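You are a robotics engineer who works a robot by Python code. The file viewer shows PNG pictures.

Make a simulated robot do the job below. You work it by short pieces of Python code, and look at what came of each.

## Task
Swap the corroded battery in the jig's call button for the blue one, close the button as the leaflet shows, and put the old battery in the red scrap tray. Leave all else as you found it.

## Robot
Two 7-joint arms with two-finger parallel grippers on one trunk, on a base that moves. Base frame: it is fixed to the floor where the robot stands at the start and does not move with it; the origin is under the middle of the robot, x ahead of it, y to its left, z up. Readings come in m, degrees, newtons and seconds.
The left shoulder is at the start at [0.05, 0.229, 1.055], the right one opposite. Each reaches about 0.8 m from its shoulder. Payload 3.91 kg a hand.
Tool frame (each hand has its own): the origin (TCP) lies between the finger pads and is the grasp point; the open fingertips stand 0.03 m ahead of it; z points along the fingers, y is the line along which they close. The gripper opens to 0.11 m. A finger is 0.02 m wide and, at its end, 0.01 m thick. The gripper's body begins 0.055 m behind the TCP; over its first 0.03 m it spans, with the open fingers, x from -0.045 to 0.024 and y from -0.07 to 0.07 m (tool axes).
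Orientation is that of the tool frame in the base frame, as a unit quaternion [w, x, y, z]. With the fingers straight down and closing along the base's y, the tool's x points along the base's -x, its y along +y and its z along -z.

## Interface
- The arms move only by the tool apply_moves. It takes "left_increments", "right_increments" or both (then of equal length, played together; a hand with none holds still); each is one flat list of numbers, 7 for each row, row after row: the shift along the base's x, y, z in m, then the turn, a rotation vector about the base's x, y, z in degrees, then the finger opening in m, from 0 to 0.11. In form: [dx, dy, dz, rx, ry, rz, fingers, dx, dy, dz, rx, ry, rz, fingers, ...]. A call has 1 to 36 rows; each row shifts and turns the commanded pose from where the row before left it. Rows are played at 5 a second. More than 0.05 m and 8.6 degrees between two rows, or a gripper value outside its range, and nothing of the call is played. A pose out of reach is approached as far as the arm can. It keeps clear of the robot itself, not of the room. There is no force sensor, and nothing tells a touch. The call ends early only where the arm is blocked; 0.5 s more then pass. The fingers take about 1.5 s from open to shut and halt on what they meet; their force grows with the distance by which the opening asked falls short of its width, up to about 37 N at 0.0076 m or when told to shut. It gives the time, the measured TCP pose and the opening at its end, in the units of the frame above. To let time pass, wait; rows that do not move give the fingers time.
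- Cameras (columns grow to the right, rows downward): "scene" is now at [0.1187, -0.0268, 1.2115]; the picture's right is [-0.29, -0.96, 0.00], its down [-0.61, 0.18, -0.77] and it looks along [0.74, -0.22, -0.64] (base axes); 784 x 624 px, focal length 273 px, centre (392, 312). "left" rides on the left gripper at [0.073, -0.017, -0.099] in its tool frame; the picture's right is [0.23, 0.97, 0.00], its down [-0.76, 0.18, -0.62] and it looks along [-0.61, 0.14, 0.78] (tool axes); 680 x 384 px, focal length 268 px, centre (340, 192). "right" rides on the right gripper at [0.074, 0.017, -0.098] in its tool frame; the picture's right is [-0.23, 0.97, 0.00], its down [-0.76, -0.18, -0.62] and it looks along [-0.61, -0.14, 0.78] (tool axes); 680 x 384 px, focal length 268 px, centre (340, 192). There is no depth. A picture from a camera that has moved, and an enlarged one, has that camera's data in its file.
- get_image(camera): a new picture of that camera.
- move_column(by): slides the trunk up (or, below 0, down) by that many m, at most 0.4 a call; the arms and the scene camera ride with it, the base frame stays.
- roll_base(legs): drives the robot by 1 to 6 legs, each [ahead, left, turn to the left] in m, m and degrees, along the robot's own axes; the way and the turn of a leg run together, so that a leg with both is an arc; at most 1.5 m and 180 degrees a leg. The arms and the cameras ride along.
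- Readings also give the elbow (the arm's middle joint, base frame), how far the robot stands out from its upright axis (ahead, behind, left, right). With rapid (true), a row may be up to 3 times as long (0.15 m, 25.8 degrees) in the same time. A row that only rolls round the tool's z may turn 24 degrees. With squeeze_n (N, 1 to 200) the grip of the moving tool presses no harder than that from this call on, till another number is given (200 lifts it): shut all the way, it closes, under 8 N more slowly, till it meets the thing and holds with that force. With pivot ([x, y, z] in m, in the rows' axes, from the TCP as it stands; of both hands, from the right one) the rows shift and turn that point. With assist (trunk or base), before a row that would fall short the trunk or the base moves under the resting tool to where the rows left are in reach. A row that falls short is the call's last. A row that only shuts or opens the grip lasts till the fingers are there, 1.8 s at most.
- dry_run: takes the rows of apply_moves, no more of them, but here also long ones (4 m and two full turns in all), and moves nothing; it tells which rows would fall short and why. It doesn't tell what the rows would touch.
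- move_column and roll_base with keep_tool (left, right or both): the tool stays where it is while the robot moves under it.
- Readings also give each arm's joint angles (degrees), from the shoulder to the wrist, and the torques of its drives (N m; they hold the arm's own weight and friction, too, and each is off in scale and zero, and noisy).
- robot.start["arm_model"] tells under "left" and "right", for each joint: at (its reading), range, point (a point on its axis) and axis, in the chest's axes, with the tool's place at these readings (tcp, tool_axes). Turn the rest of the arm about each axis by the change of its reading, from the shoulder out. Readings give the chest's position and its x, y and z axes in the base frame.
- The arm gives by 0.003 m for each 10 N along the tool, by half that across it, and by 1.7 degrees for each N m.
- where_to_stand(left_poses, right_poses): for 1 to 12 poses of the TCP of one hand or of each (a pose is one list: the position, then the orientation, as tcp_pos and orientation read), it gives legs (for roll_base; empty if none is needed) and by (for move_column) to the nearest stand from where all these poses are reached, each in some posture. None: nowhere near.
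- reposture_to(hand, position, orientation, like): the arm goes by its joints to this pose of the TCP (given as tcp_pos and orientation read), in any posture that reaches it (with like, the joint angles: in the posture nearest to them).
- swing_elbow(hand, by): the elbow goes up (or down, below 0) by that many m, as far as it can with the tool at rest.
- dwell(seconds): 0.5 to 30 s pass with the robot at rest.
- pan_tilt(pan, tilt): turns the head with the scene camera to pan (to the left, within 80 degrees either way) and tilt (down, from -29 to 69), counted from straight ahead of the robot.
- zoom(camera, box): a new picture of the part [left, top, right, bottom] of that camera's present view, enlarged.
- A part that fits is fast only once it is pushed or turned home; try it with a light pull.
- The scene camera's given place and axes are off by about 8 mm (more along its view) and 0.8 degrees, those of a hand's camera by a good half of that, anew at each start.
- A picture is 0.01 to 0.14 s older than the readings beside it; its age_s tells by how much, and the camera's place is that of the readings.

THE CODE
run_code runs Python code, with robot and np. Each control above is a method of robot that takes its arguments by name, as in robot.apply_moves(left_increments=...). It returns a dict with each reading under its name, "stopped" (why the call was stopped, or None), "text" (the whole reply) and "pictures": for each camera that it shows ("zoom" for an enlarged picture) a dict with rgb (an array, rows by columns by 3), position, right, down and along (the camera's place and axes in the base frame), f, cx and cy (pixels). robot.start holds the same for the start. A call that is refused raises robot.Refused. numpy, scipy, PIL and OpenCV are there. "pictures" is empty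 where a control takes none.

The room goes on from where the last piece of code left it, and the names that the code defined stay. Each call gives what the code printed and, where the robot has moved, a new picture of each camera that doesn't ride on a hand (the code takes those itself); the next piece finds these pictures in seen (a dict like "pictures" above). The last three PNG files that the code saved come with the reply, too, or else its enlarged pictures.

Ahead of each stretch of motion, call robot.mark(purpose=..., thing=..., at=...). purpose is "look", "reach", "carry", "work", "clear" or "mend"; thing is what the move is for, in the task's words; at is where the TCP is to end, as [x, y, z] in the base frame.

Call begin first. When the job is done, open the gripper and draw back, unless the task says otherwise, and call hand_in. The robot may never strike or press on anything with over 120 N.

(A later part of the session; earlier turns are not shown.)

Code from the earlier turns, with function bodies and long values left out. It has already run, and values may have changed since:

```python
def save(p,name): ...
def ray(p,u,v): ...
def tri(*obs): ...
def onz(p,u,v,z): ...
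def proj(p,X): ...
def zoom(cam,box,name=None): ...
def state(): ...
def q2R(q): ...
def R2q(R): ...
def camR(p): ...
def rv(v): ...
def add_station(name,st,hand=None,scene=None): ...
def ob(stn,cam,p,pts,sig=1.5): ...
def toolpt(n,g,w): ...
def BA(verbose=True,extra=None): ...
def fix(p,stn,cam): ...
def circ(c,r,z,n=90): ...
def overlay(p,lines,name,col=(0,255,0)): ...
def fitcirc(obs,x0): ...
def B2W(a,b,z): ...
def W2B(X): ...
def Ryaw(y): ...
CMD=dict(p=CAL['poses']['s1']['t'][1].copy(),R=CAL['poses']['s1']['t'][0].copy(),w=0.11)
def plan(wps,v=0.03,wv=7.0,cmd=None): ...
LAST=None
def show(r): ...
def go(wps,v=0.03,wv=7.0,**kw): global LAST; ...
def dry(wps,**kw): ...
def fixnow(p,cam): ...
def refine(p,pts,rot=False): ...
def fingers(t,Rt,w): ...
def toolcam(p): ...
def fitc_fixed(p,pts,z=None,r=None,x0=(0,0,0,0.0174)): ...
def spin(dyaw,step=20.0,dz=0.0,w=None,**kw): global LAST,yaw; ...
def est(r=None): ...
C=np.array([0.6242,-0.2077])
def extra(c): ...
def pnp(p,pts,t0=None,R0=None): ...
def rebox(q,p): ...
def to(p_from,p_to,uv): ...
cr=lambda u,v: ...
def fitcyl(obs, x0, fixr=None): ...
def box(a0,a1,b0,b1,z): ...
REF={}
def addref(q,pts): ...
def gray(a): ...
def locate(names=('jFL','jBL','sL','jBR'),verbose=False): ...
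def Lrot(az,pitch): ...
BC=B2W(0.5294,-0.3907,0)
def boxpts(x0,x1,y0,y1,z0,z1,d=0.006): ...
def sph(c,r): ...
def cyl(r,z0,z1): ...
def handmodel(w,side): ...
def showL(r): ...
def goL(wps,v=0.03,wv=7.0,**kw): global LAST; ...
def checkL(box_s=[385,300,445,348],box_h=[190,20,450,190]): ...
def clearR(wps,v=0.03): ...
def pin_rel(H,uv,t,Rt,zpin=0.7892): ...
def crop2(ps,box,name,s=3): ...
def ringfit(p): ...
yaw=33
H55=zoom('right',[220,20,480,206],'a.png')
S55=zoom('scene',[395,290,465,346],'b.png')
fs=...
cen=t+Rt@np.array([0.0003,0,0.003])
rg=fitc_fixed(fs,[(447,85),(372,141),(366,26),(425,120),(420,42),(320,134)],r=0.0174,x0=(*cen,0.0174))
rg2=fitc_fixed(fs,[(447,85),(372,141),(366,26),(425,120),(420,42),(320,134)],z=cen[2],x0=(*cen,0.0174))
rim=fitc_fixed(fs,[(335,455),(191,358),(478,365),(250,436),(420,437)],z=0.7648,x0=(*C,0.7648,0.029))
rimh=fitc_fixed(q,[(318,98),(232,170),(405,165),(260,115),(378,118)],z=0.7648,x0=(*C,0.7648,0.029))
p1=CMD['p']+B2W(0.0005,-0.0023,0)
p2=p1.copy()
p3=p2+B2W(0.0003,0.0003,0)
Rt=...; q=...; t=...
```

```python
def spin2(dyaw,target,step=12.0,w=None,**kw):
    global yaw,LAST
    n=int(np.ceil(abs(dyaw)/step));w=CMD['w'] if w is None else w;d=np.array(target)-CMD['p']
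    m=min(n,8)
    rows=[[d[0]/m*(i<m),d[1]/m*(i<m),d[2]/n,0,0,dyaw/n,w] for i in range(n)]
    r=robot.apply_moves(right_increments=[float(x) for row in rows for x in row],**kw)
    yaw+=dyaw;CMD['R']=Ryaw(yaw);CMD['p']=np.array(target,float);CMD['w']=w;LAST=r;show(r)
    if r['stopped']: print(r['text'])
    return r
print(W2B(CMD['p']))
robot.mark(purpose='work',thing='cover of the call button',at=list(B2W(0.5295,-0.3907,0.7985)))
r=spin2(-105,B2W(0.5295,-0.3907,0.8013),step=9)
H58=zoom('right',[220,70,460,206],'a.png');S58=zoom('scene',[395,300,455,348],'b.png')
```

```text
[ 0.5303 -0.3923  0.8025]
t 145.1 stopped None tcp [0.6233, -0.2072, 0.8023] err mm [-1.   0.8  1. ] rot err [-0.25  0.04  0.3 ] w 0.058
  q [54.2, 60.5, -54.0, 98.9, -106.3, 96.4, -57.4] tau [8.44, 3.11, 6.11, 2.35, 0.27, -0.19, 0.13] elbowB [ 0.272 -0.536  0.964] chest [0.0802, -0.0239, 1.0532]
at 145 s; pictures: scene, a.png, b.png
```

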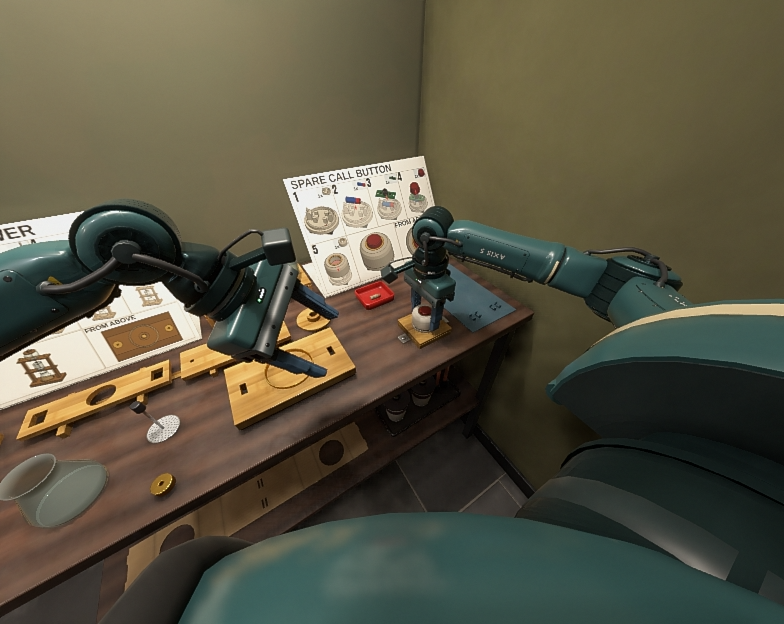

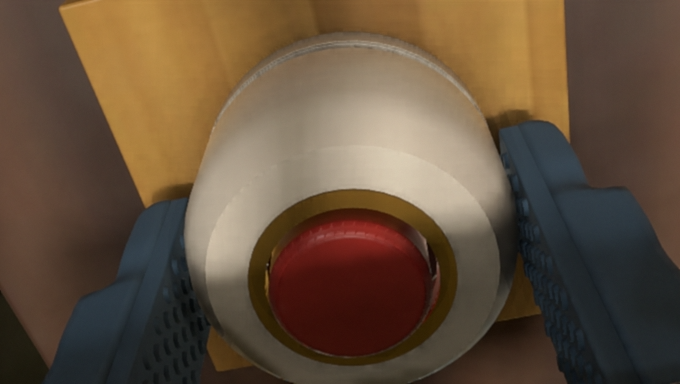

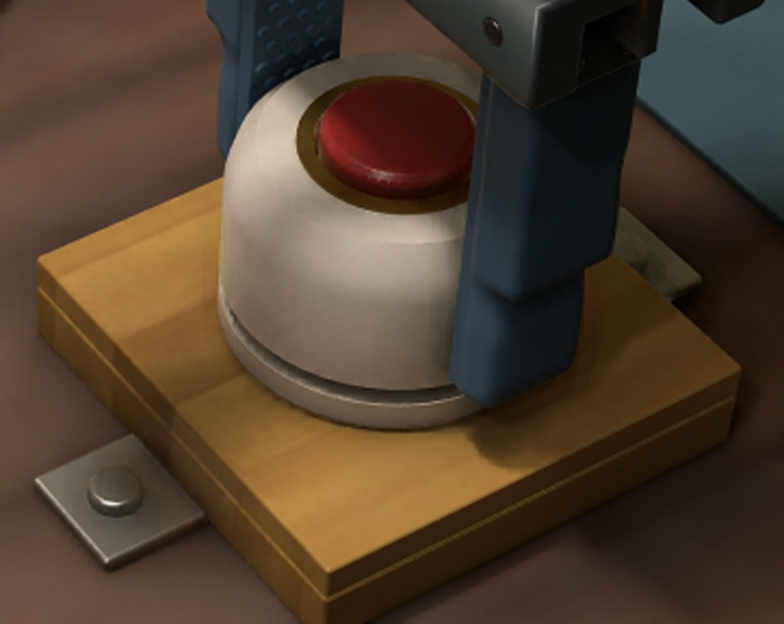

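```python
r=spin2(-215,B2W(0.5295,-0.3905,0.8001),step=12)
H59=zoom('right',[220,70,460,206],'a.png');S59=zoom('scene',[395,300,455,348],'b.png')
```

```text
t 149.0 stopped None tcp [0.624, -0.2069, 0.8007] err mm [-0.3  0.9  0.6] rot err [-0.12 -0.23  0.33] w 0.058
  q [42.0, 54.0, -35.9, 98.8, -114.8, 104.8, 154.3] tau [7.77, 3.41, 5.14, 2.4, 0.36, -0.08, 0.15] elbowB [ 0.266 -0.517  0.923] chest [0.0791, -0.0235, 1.054]
at 149 s; pictures: scene, a.png, b.png
```

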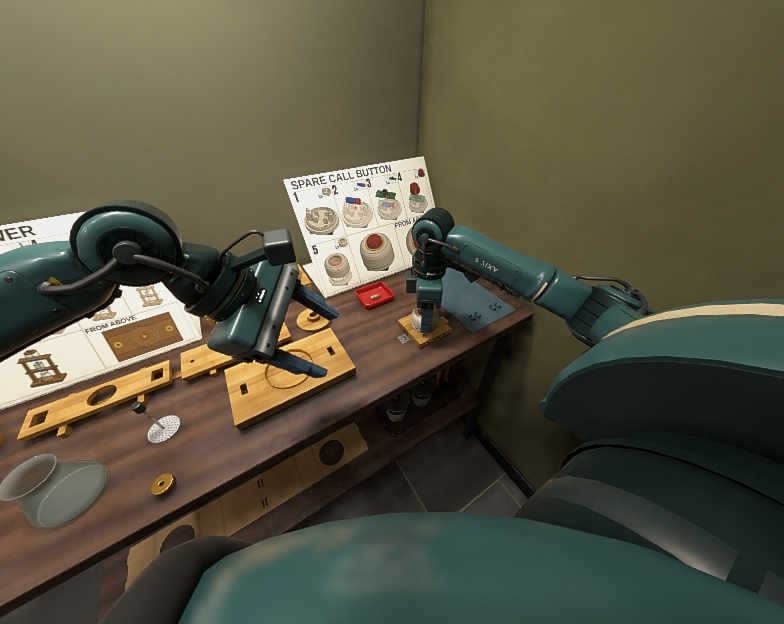

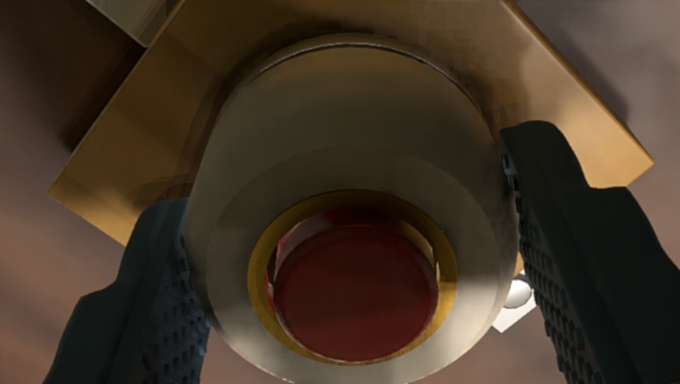

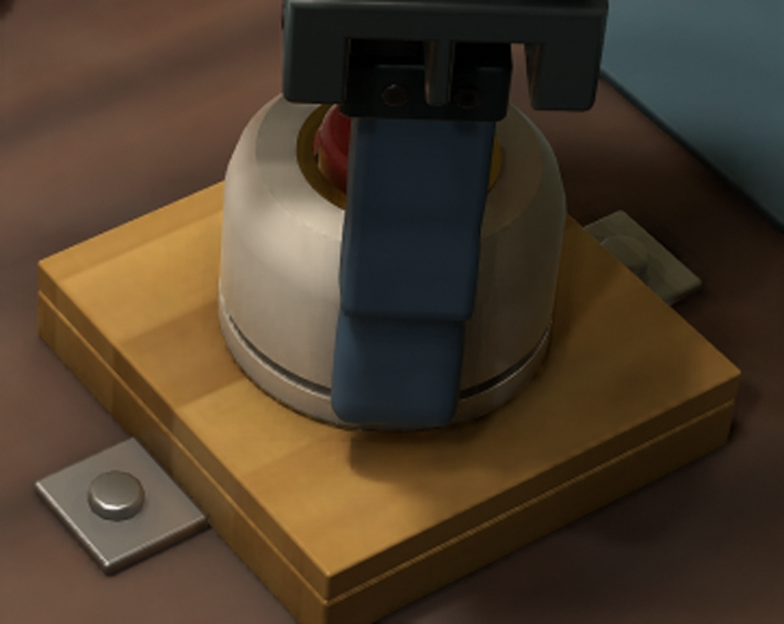

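```python
r=go([(CMD['p']+[0,0,0.0006],None,0.072)])
r=spin2(315,B2W(0.5298,-0.3912,0.8010),step=23)
r=go([(None,None,0.0)])
r=spin2(-210,B2W(0.5295,-0.3905,0.7993),step=12)
print(yaw)
H60=zoom('right',[220,70,460,206],'a.png');S60=zoom('scene',[395,300,455,348],'b.png')
```

```text
t 149.7 stopped None tcp [0.6234, -0.207, 0.7994] err mm [-0.9  0.8 -1.3] rot err [-0.28 -0.2   0.33] w 0.0719
  q [41.8, 54.0, -36.0, 99.0, -114.9, 104.6, 154.5] tau [9.75, 5.35, 7.01, 2.38, 0.07, -0.01, -0.01] elbowB [ 0.266 -0.517  0.922] chest [0.0795, -0.0235, 1.0539]
t 153.0 stopped None tcp [0.6241, -0.2078, 0.7989] err mm [-0.7  0.5 -2.1] rot err [0.   0.   0.38] w 0.0719
  q [58.4, 62.0, -60.7, 98.8, -104.1, 92.9, -156.9] tau [10.06, 3.74, 7.42, 1.41, 0.07, 0.04, 0.13] elbowB [ 0.266 -0.539  0.981] chest [0.0795, -0.0235, 1.054]
t 154.1 stopped None tcp [0.6242, -0.2078, 0.7989] err mm [-0.6  0.5 -2.1] rot err [ 0.03 -0.11  0.02] w 0.0578
  q [58.3, 62.0, -60.6, 98.8, -104.1, 92.9, -156.5] tau [10.21, 3.75, 7.39, 1.6, 0.09, 0.04, 0.05] elbowB [ 0.269 -0.541  0.978] chest [0.0795, -0.0235, 1.054]
t 158.1 stopped None tcp [0.6229, -0.2077, 0.798] err mm [-1.4  0.1 -1.3] rot err [-0.11  0.   -0.18] w 0.0582
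  q [48.2, 58.4, -46.5, 98.9, -109.6, 98.9, 52.1] tau [8.58, 3.76, 6.05, 2.53, 0.42, 0.1, 0.17] elbowB [ 0.266 -0.53   0.948] chest [0.0795, -0.0235, 1.054]
-182
at 158 s; pictures: scene, a.png, b.png
```

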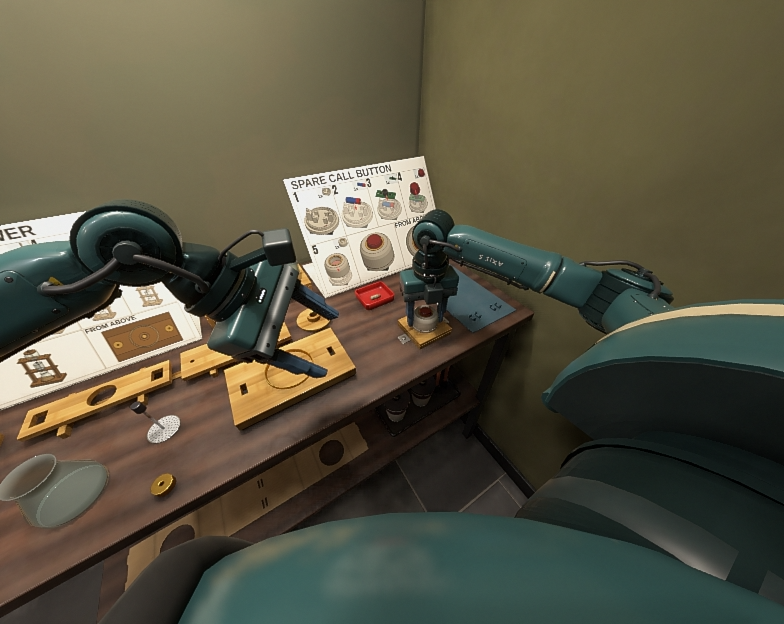

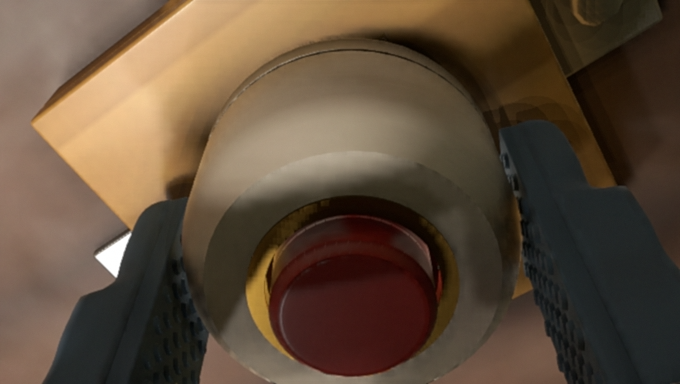

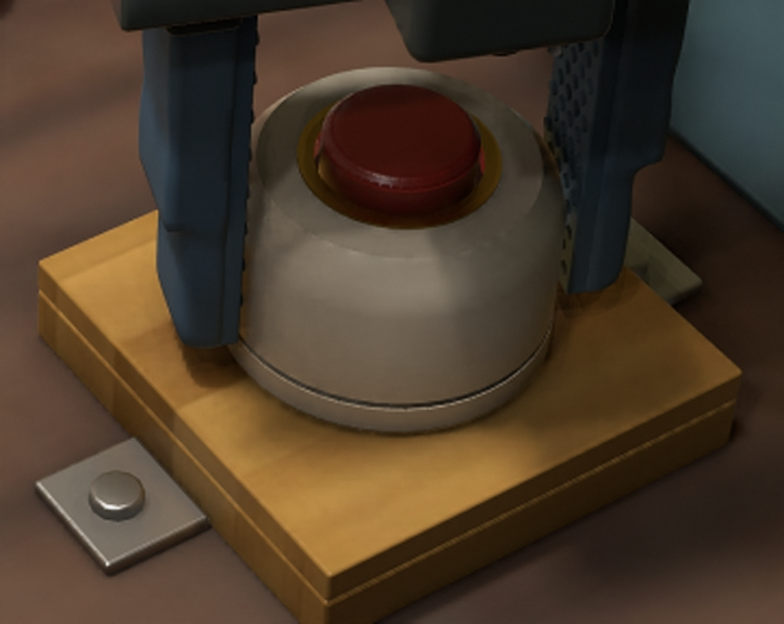

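```python
r=spin2(-105,B2W(0.5295,-0.3905,0.7988),step=12)
total=635
if r['right_joint torques'][6]<0.3:
    r=go([(CMD['p']+[0,0,0.0008],None,0.072)])
    r=spin2(170,B2W(0.5297,-0.3906,0.7998),step=22)
    r=go([(None,None,0.0)])
    r=spin2(-60,B2W(0.5297,-0.3906,0.7993),step=10);total+=60
print(total,yaw)
H61=zoom('right',[220,70,460,206],'a.png');S61=zoom('scene',[395,300,455,348],'b.png')
```

```text
t 160.4 stopped None tcp [0.624, -0.2069, 0.7972] err mm [-0.3  0.9 -1.6] rot err [ 0.04 -0.25 -0.5 ] w 0.0582
  q [41.7, 54.4, -36.5, 98.9, -114.6, 103.7, 155.0] tau [8.88, 4.06, 5.62, 2.47, 0.49, 0.3, 0.15] elbowB [ 0.262 -0.522  0.922] chest [0.0795, -0.0235, 1.054]
t 160.9 stopped None tcp [0.6235, -0.2068, 0.7968] err mm [-0.8  1.  -2.8] rot err [-0.12 -0.23  0.01] w 0.0717
  q [41.7, 54.4, -36.6, 99.0, -114.6, 103.7, 154.7] tau [10.52, 4.9, 6.92, 2.35, 0.08, 0.12, 0.01] elbowB [ 0.262 -0.522  0.922] chest [0.0794, -0.0235, 1.054]
t 162.9 stopped None tcp [0.6232, -0.2068, 0.7971] err mm [-1.3  1.  -2.7] rot err [-0.26 -0.02  0.09] w 0.0717
  q [52.2, 60.0, -52.4, 99.0, -107.4, 96.3, -12.3] tau [10.17, 5.02, 7.42, 2.08, 0.07, -0.02, 0.07] elbowB [ 0.266 -0.536  0.959] chest [0.0795, -0.0235, 1.054]
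t 164.1 stopped None tcp [0.624, -0.2078, 0.7982] err mm [-0.5 -0.  -1.6] rot err [-0.26 -0.02  0.09] w 0.058
  q [52.2, 60.0, -52.3, 98.7, -107.3, 96.3, -12.5] tau [9.87, 3.57, 6.93, 2.39, 0.58, 0.29, 0.03] elbowB [ 0.267 -0.533  0.962] chest [0.0819, -0.0241, 1.0545]
t 165.6 stopped None tcp [0.6241, -0.2082, 0.7979] err mm [-0.4 -0.4 -1.4] rot err [ 0.01 -0.34  0.32] w 0.0578
  q [49.0, 58.8, -47.8, 98.9, -109.2, 98.0, 46.4] tau [8.57, 3.68, 6.04, 2.36, 0.53, 0.34, 0.17] elbowB [ 0.266 -0.534  0.953] chest [0.0817, -0.0241, 1.0545]
695 -177
at 166 s; pictures: scene, a.png, b.png
```

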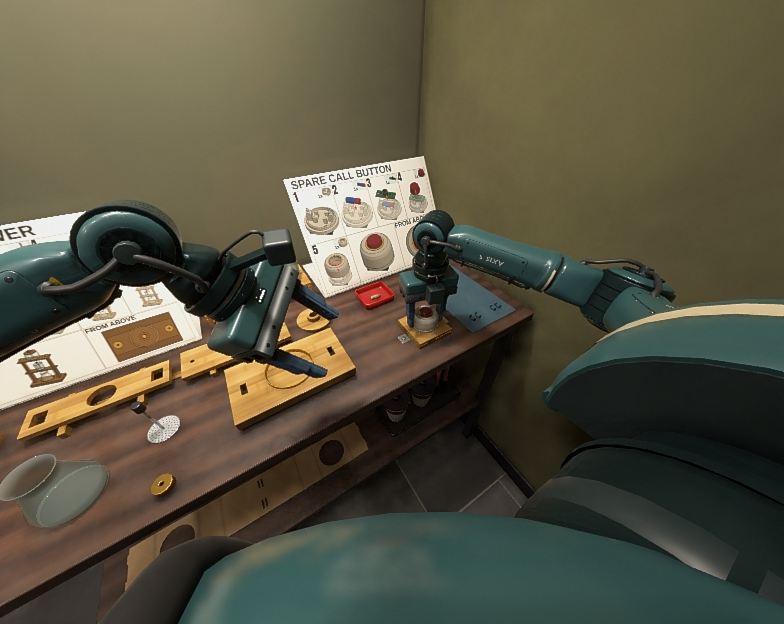

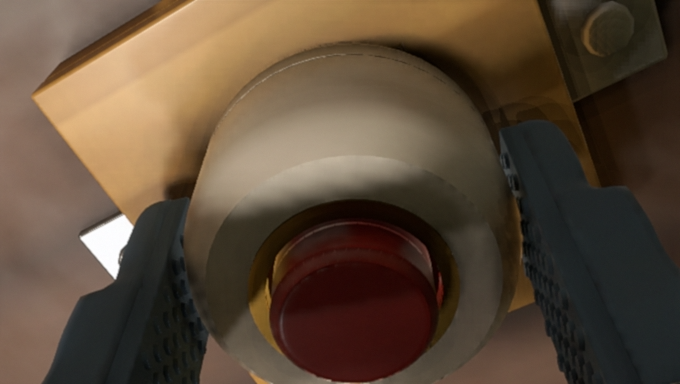

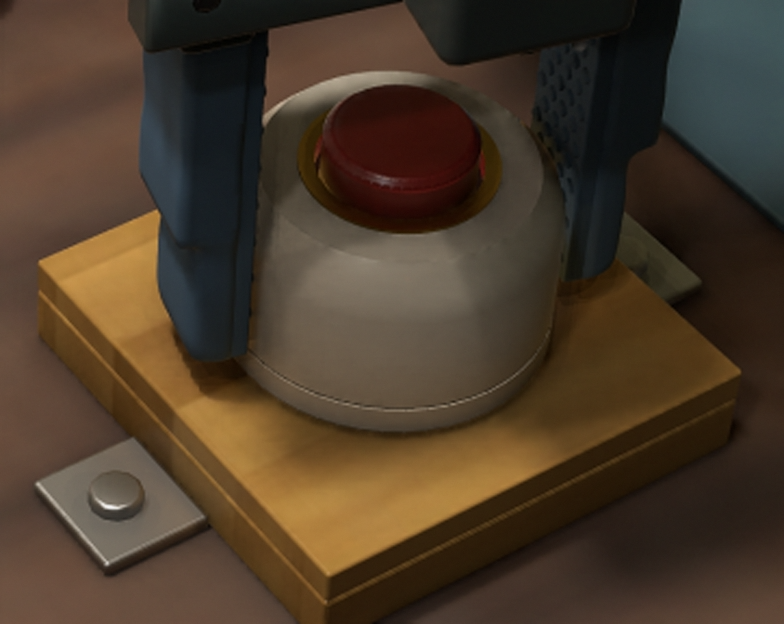

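```python
for k in range(10):
    r=spin2(-10,CMD['p'],step=5,squeeze_n=18);total+=10
    if r['right_joint torques'][6]>0.42: break
print(total,yaw)
H62=zoom('right',[220,70,460,206],'a.png');S62=zoom('scene',[395,300,455,348],'b.png')
```

```text
t 166.4 stopped None tcp [0.6242, -0.208, 0.7979] err mm [-0.3 -0.2 -1.4] rot err [-0.35 -0.09  0.  ] w 0.0579
  q [48.6, 58.3, -47.1, 98.7, -109.7, 98.8, 56.7] tau [10.12, 2.96, 6.6, 2.95, 0.51, -0.03, 0.32] elbowB [ 0.266 -0.532  0.949] chest [0.0818, -0.0243, 1.0545]
t 167.0 stopped None tcp [0.6243, -0.2082, 0.7978] err mm [-0.2 -0.4 -1.5] rot err [-0.24 -0.08  0.67] w 0.0579
  q [48.0, 58.1, -46.3, 98.7, -110.0, 99.1, 65.9] tau [8.47, 3.23, 6.0, 2.77, 0.65, -0.01, 0.45] elbowB [ 0.264 -0.529  0.948] chest [0.0817, -0.0242, 1.0545]
715 -197
at 167 s; pictures: scene, a.png, b.png
```

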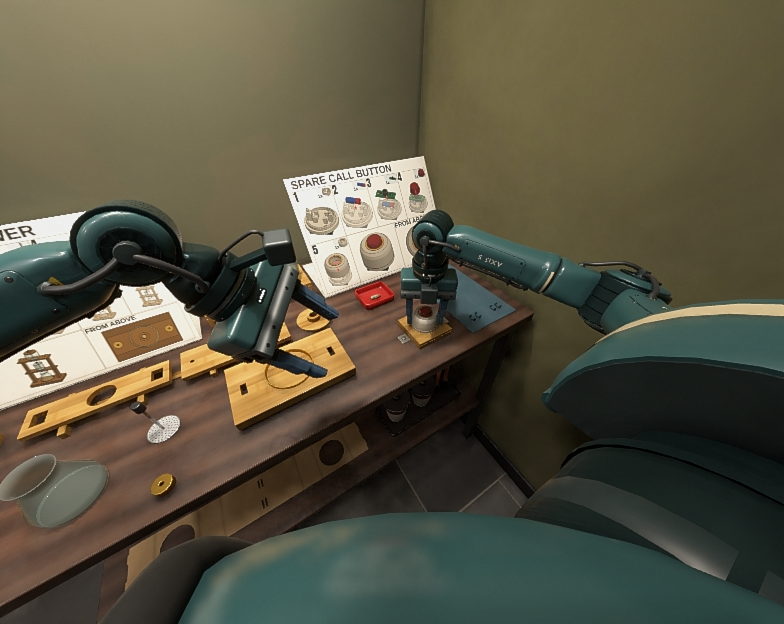

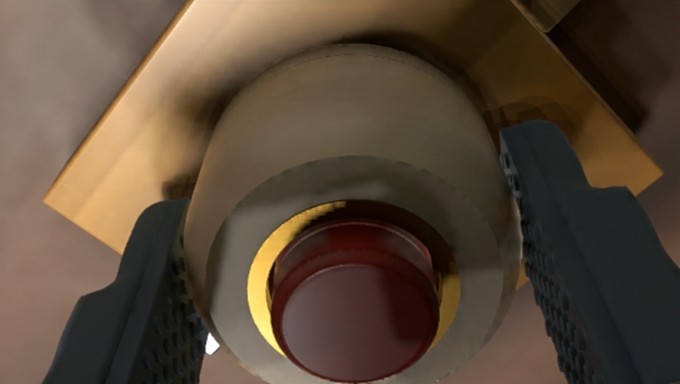

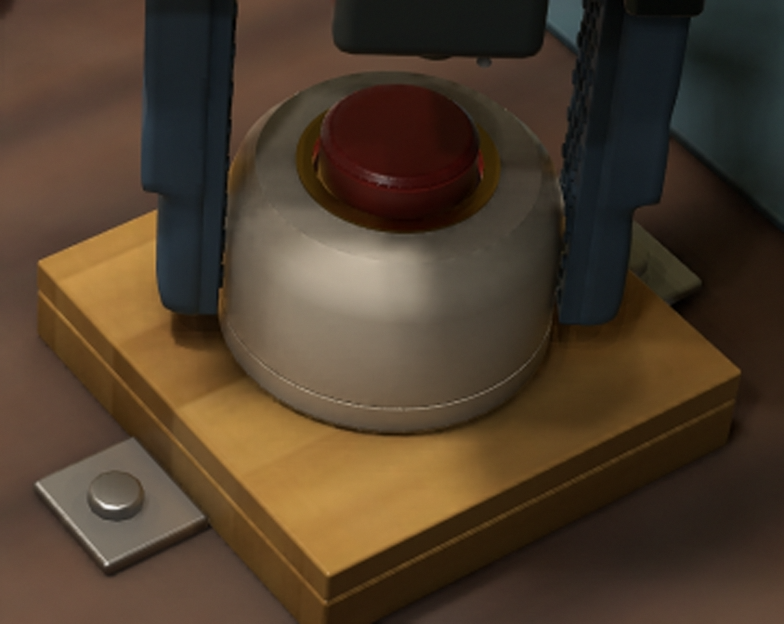

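```python
r=spin2(-8,CMD['p'],step=4);total+=8
H63=zoom('right',[220,70,460,206],'a.png');S63=zoom('scene',[395,300,455,348],'b.png')
```

```text
t 167.9 stopped None tcp [0.6243, -0.2078, 0.796] err mm [-0.2 -0.  -3.3] rot err [-0.19 -0.31  0.65] w 0.0579
  q [47.5, 58.0, -45.5, 98.8, -110.4, 99.2, 73.9] tau [9.19, 2.97, 5.7, 2.59, 0.82, 0.07, 0.48] elbowB [ 0.266 -0.528  0.948] chest [0.0817, -0.0242, 1.0545]
at 168 s; pictures: scene, a.png, b.png
```

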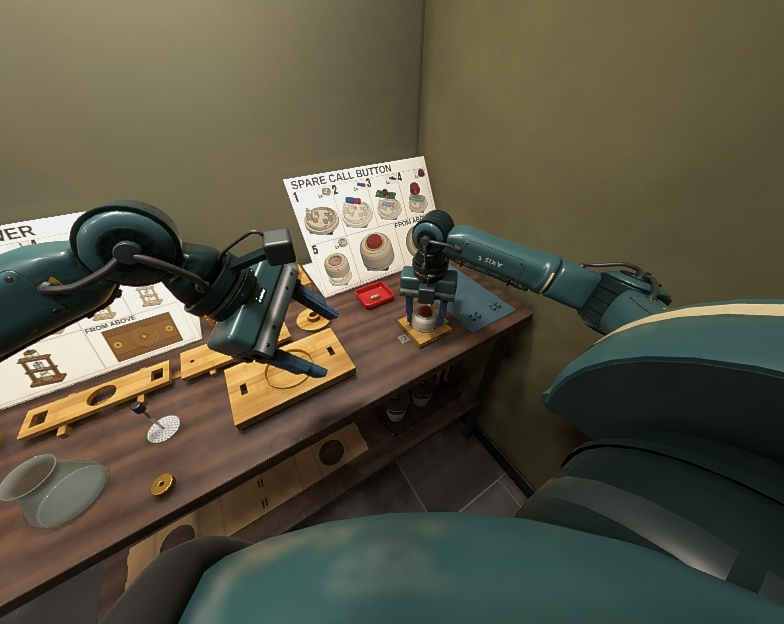

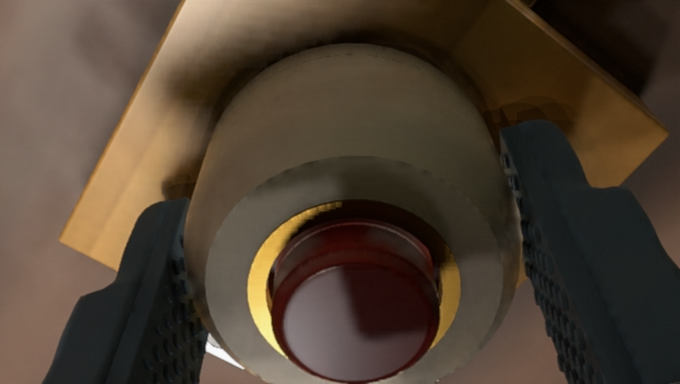

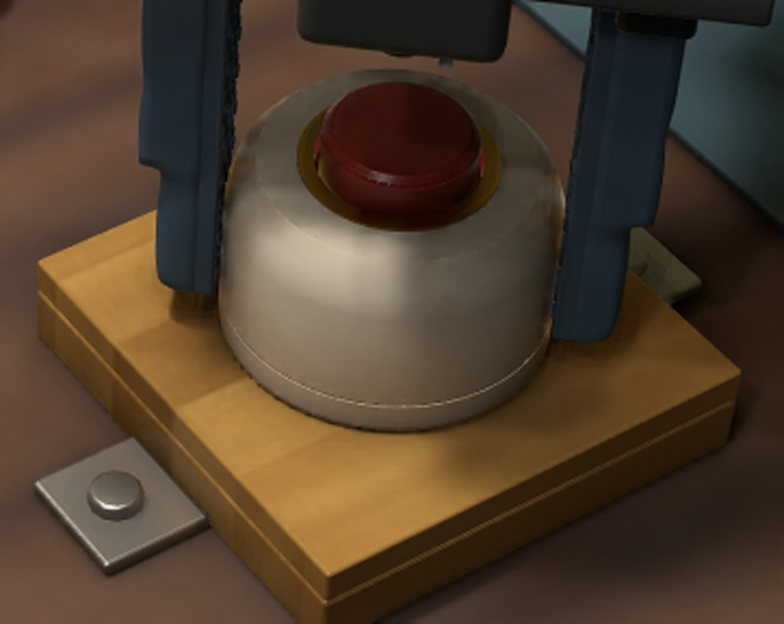

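```python
for k in range(3):
    r=spin2(-3,CMD['p'],step=3);total+=3
    if r['right_joint torques'][6]>0.65: break
H64=zoom('right',[220,70,460,206],'a.png');S64=zoom('scene',[395,300,455,348],'b.png')
```

```text
t 168.4 stopped None tcp [0.6235, -0.2072, 0.7973] err mm [-1.   0.6 -2. ] rot err [-0.14 -0.08  0.71] w 0.0579
  q [47.4, 57.8, -45.4, 98.9, -110.4, 99.5, 76.9] tau [9.69, 3.93, 7.2, 2.52, 0.19, -0.1, 0.68] elbowB [ 0.264 -0.529  0.946] chest [0.0816, -0.0242, 1.0545]
at 168 s; pictures: scene, a.png, b.png
```

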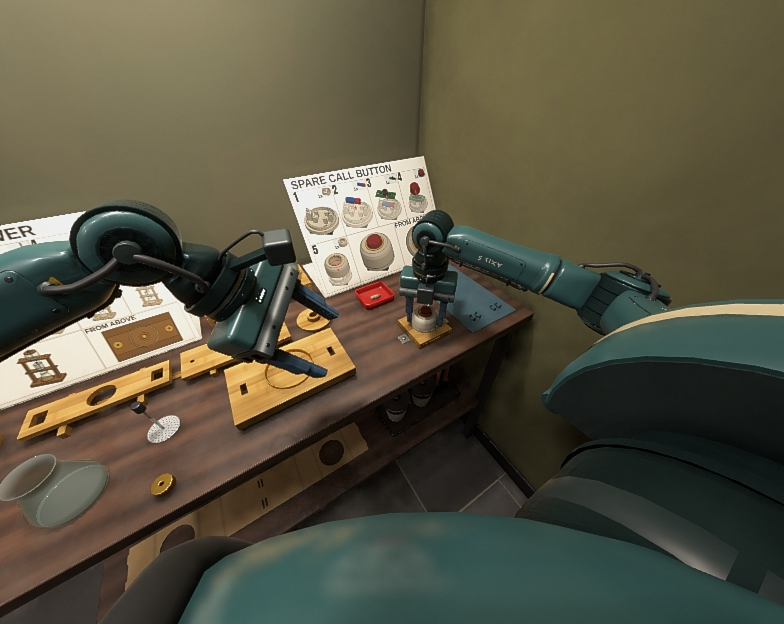

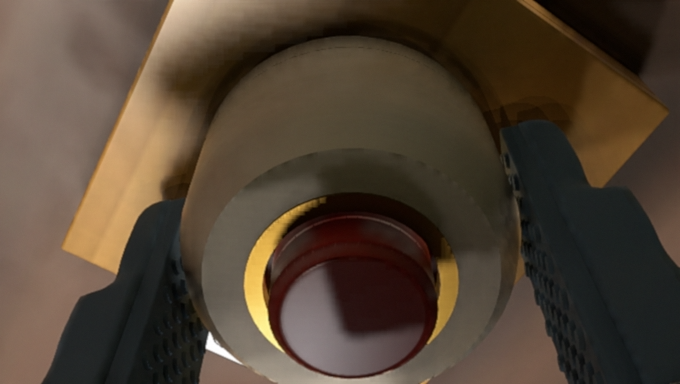

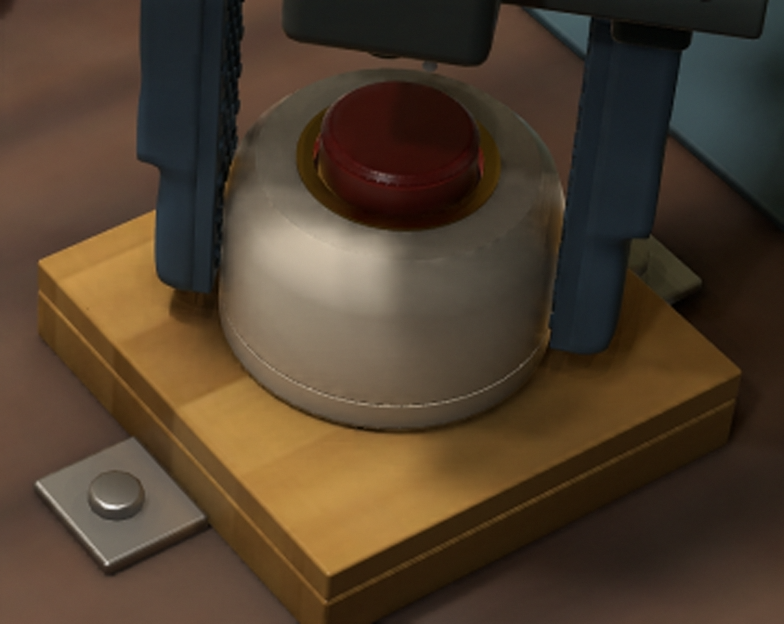

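```python
end=B2W(0.44,-0.44,0.92)
robot.mark(purpose='clear',thing='call button',at=list(end))
wps=[(None,None,0.08),(CMD['p']+[0,0,0.05],None,0.085,0.02),(end,None,0.1)]
dry(wps)
r=go(wps,v=0.035)
F1=zoom('scene',[395,297,455,345],'a.png');F2=zoom('scene',[345,255,525,360],'b.png');F3=zoom('scene',[350,272,402,316],'c.png')
```

```text
every row is in reach
t 170.7 stopped None tcp [0.5545, -0.2803, 0.9176] err mm [ 0.1  2.2 -2.4] rot err [0.14 0.08 0.12] w 0.1002
  q [53.3, 81.1, -39.8, 115.4, -88.8, 104.8, 78.7] tau [7.5, 5.26, 6.92, 0.17, -0.01, 0.11, 0.03] elbowB [ 0.186 -0.58   1.027] chest [0.0818, -0.024, 1.0544]
at 171 s; pictures: scene, a.png, b.png, c.png
```

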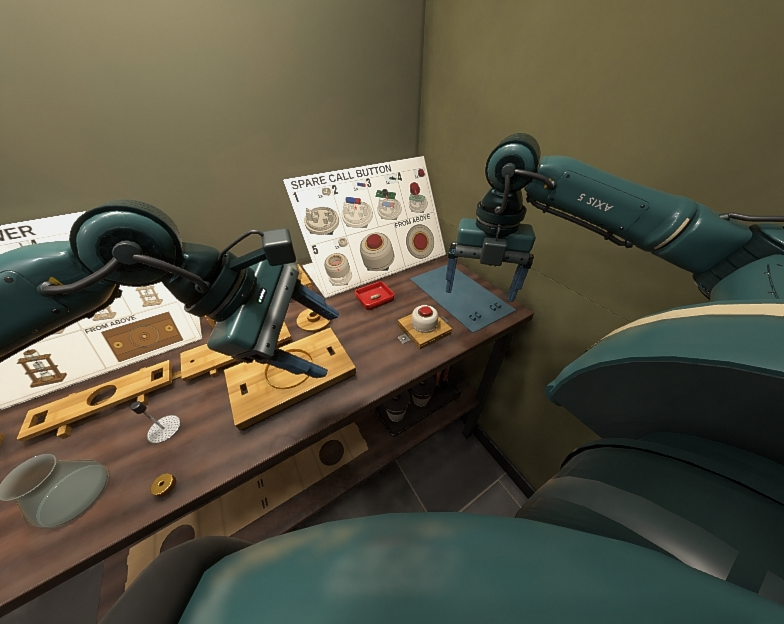

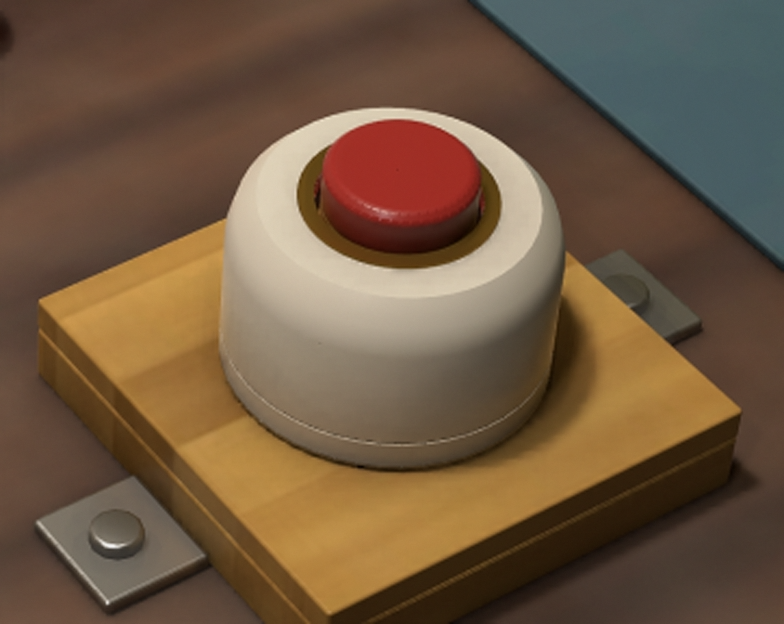

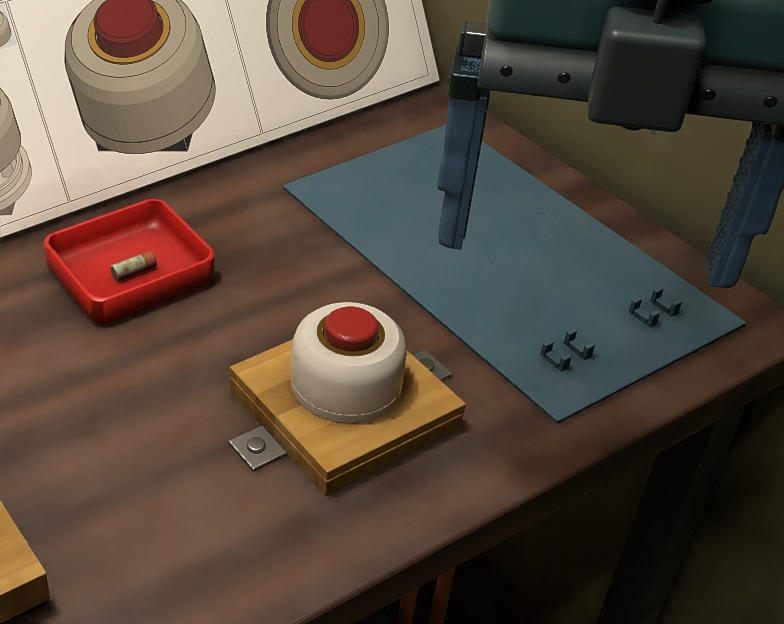

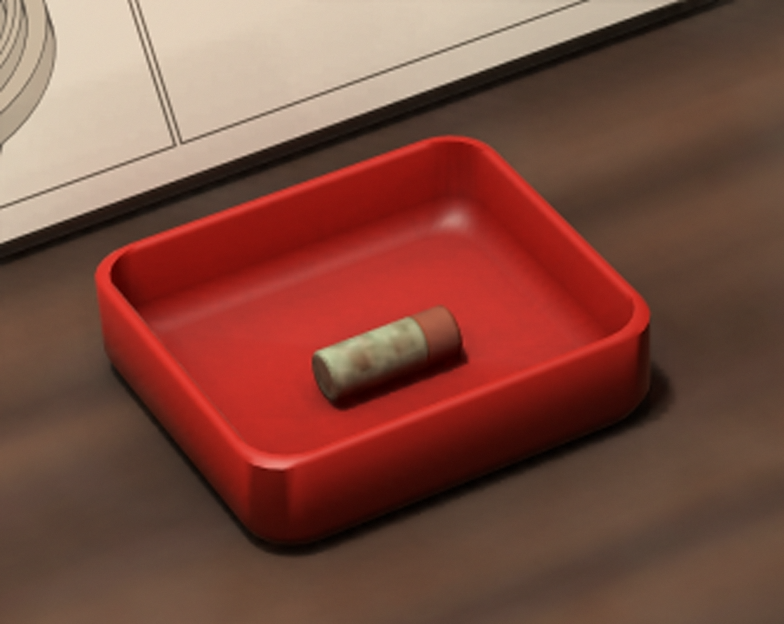

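Request:
hand_in()

```text
Handed in.
```

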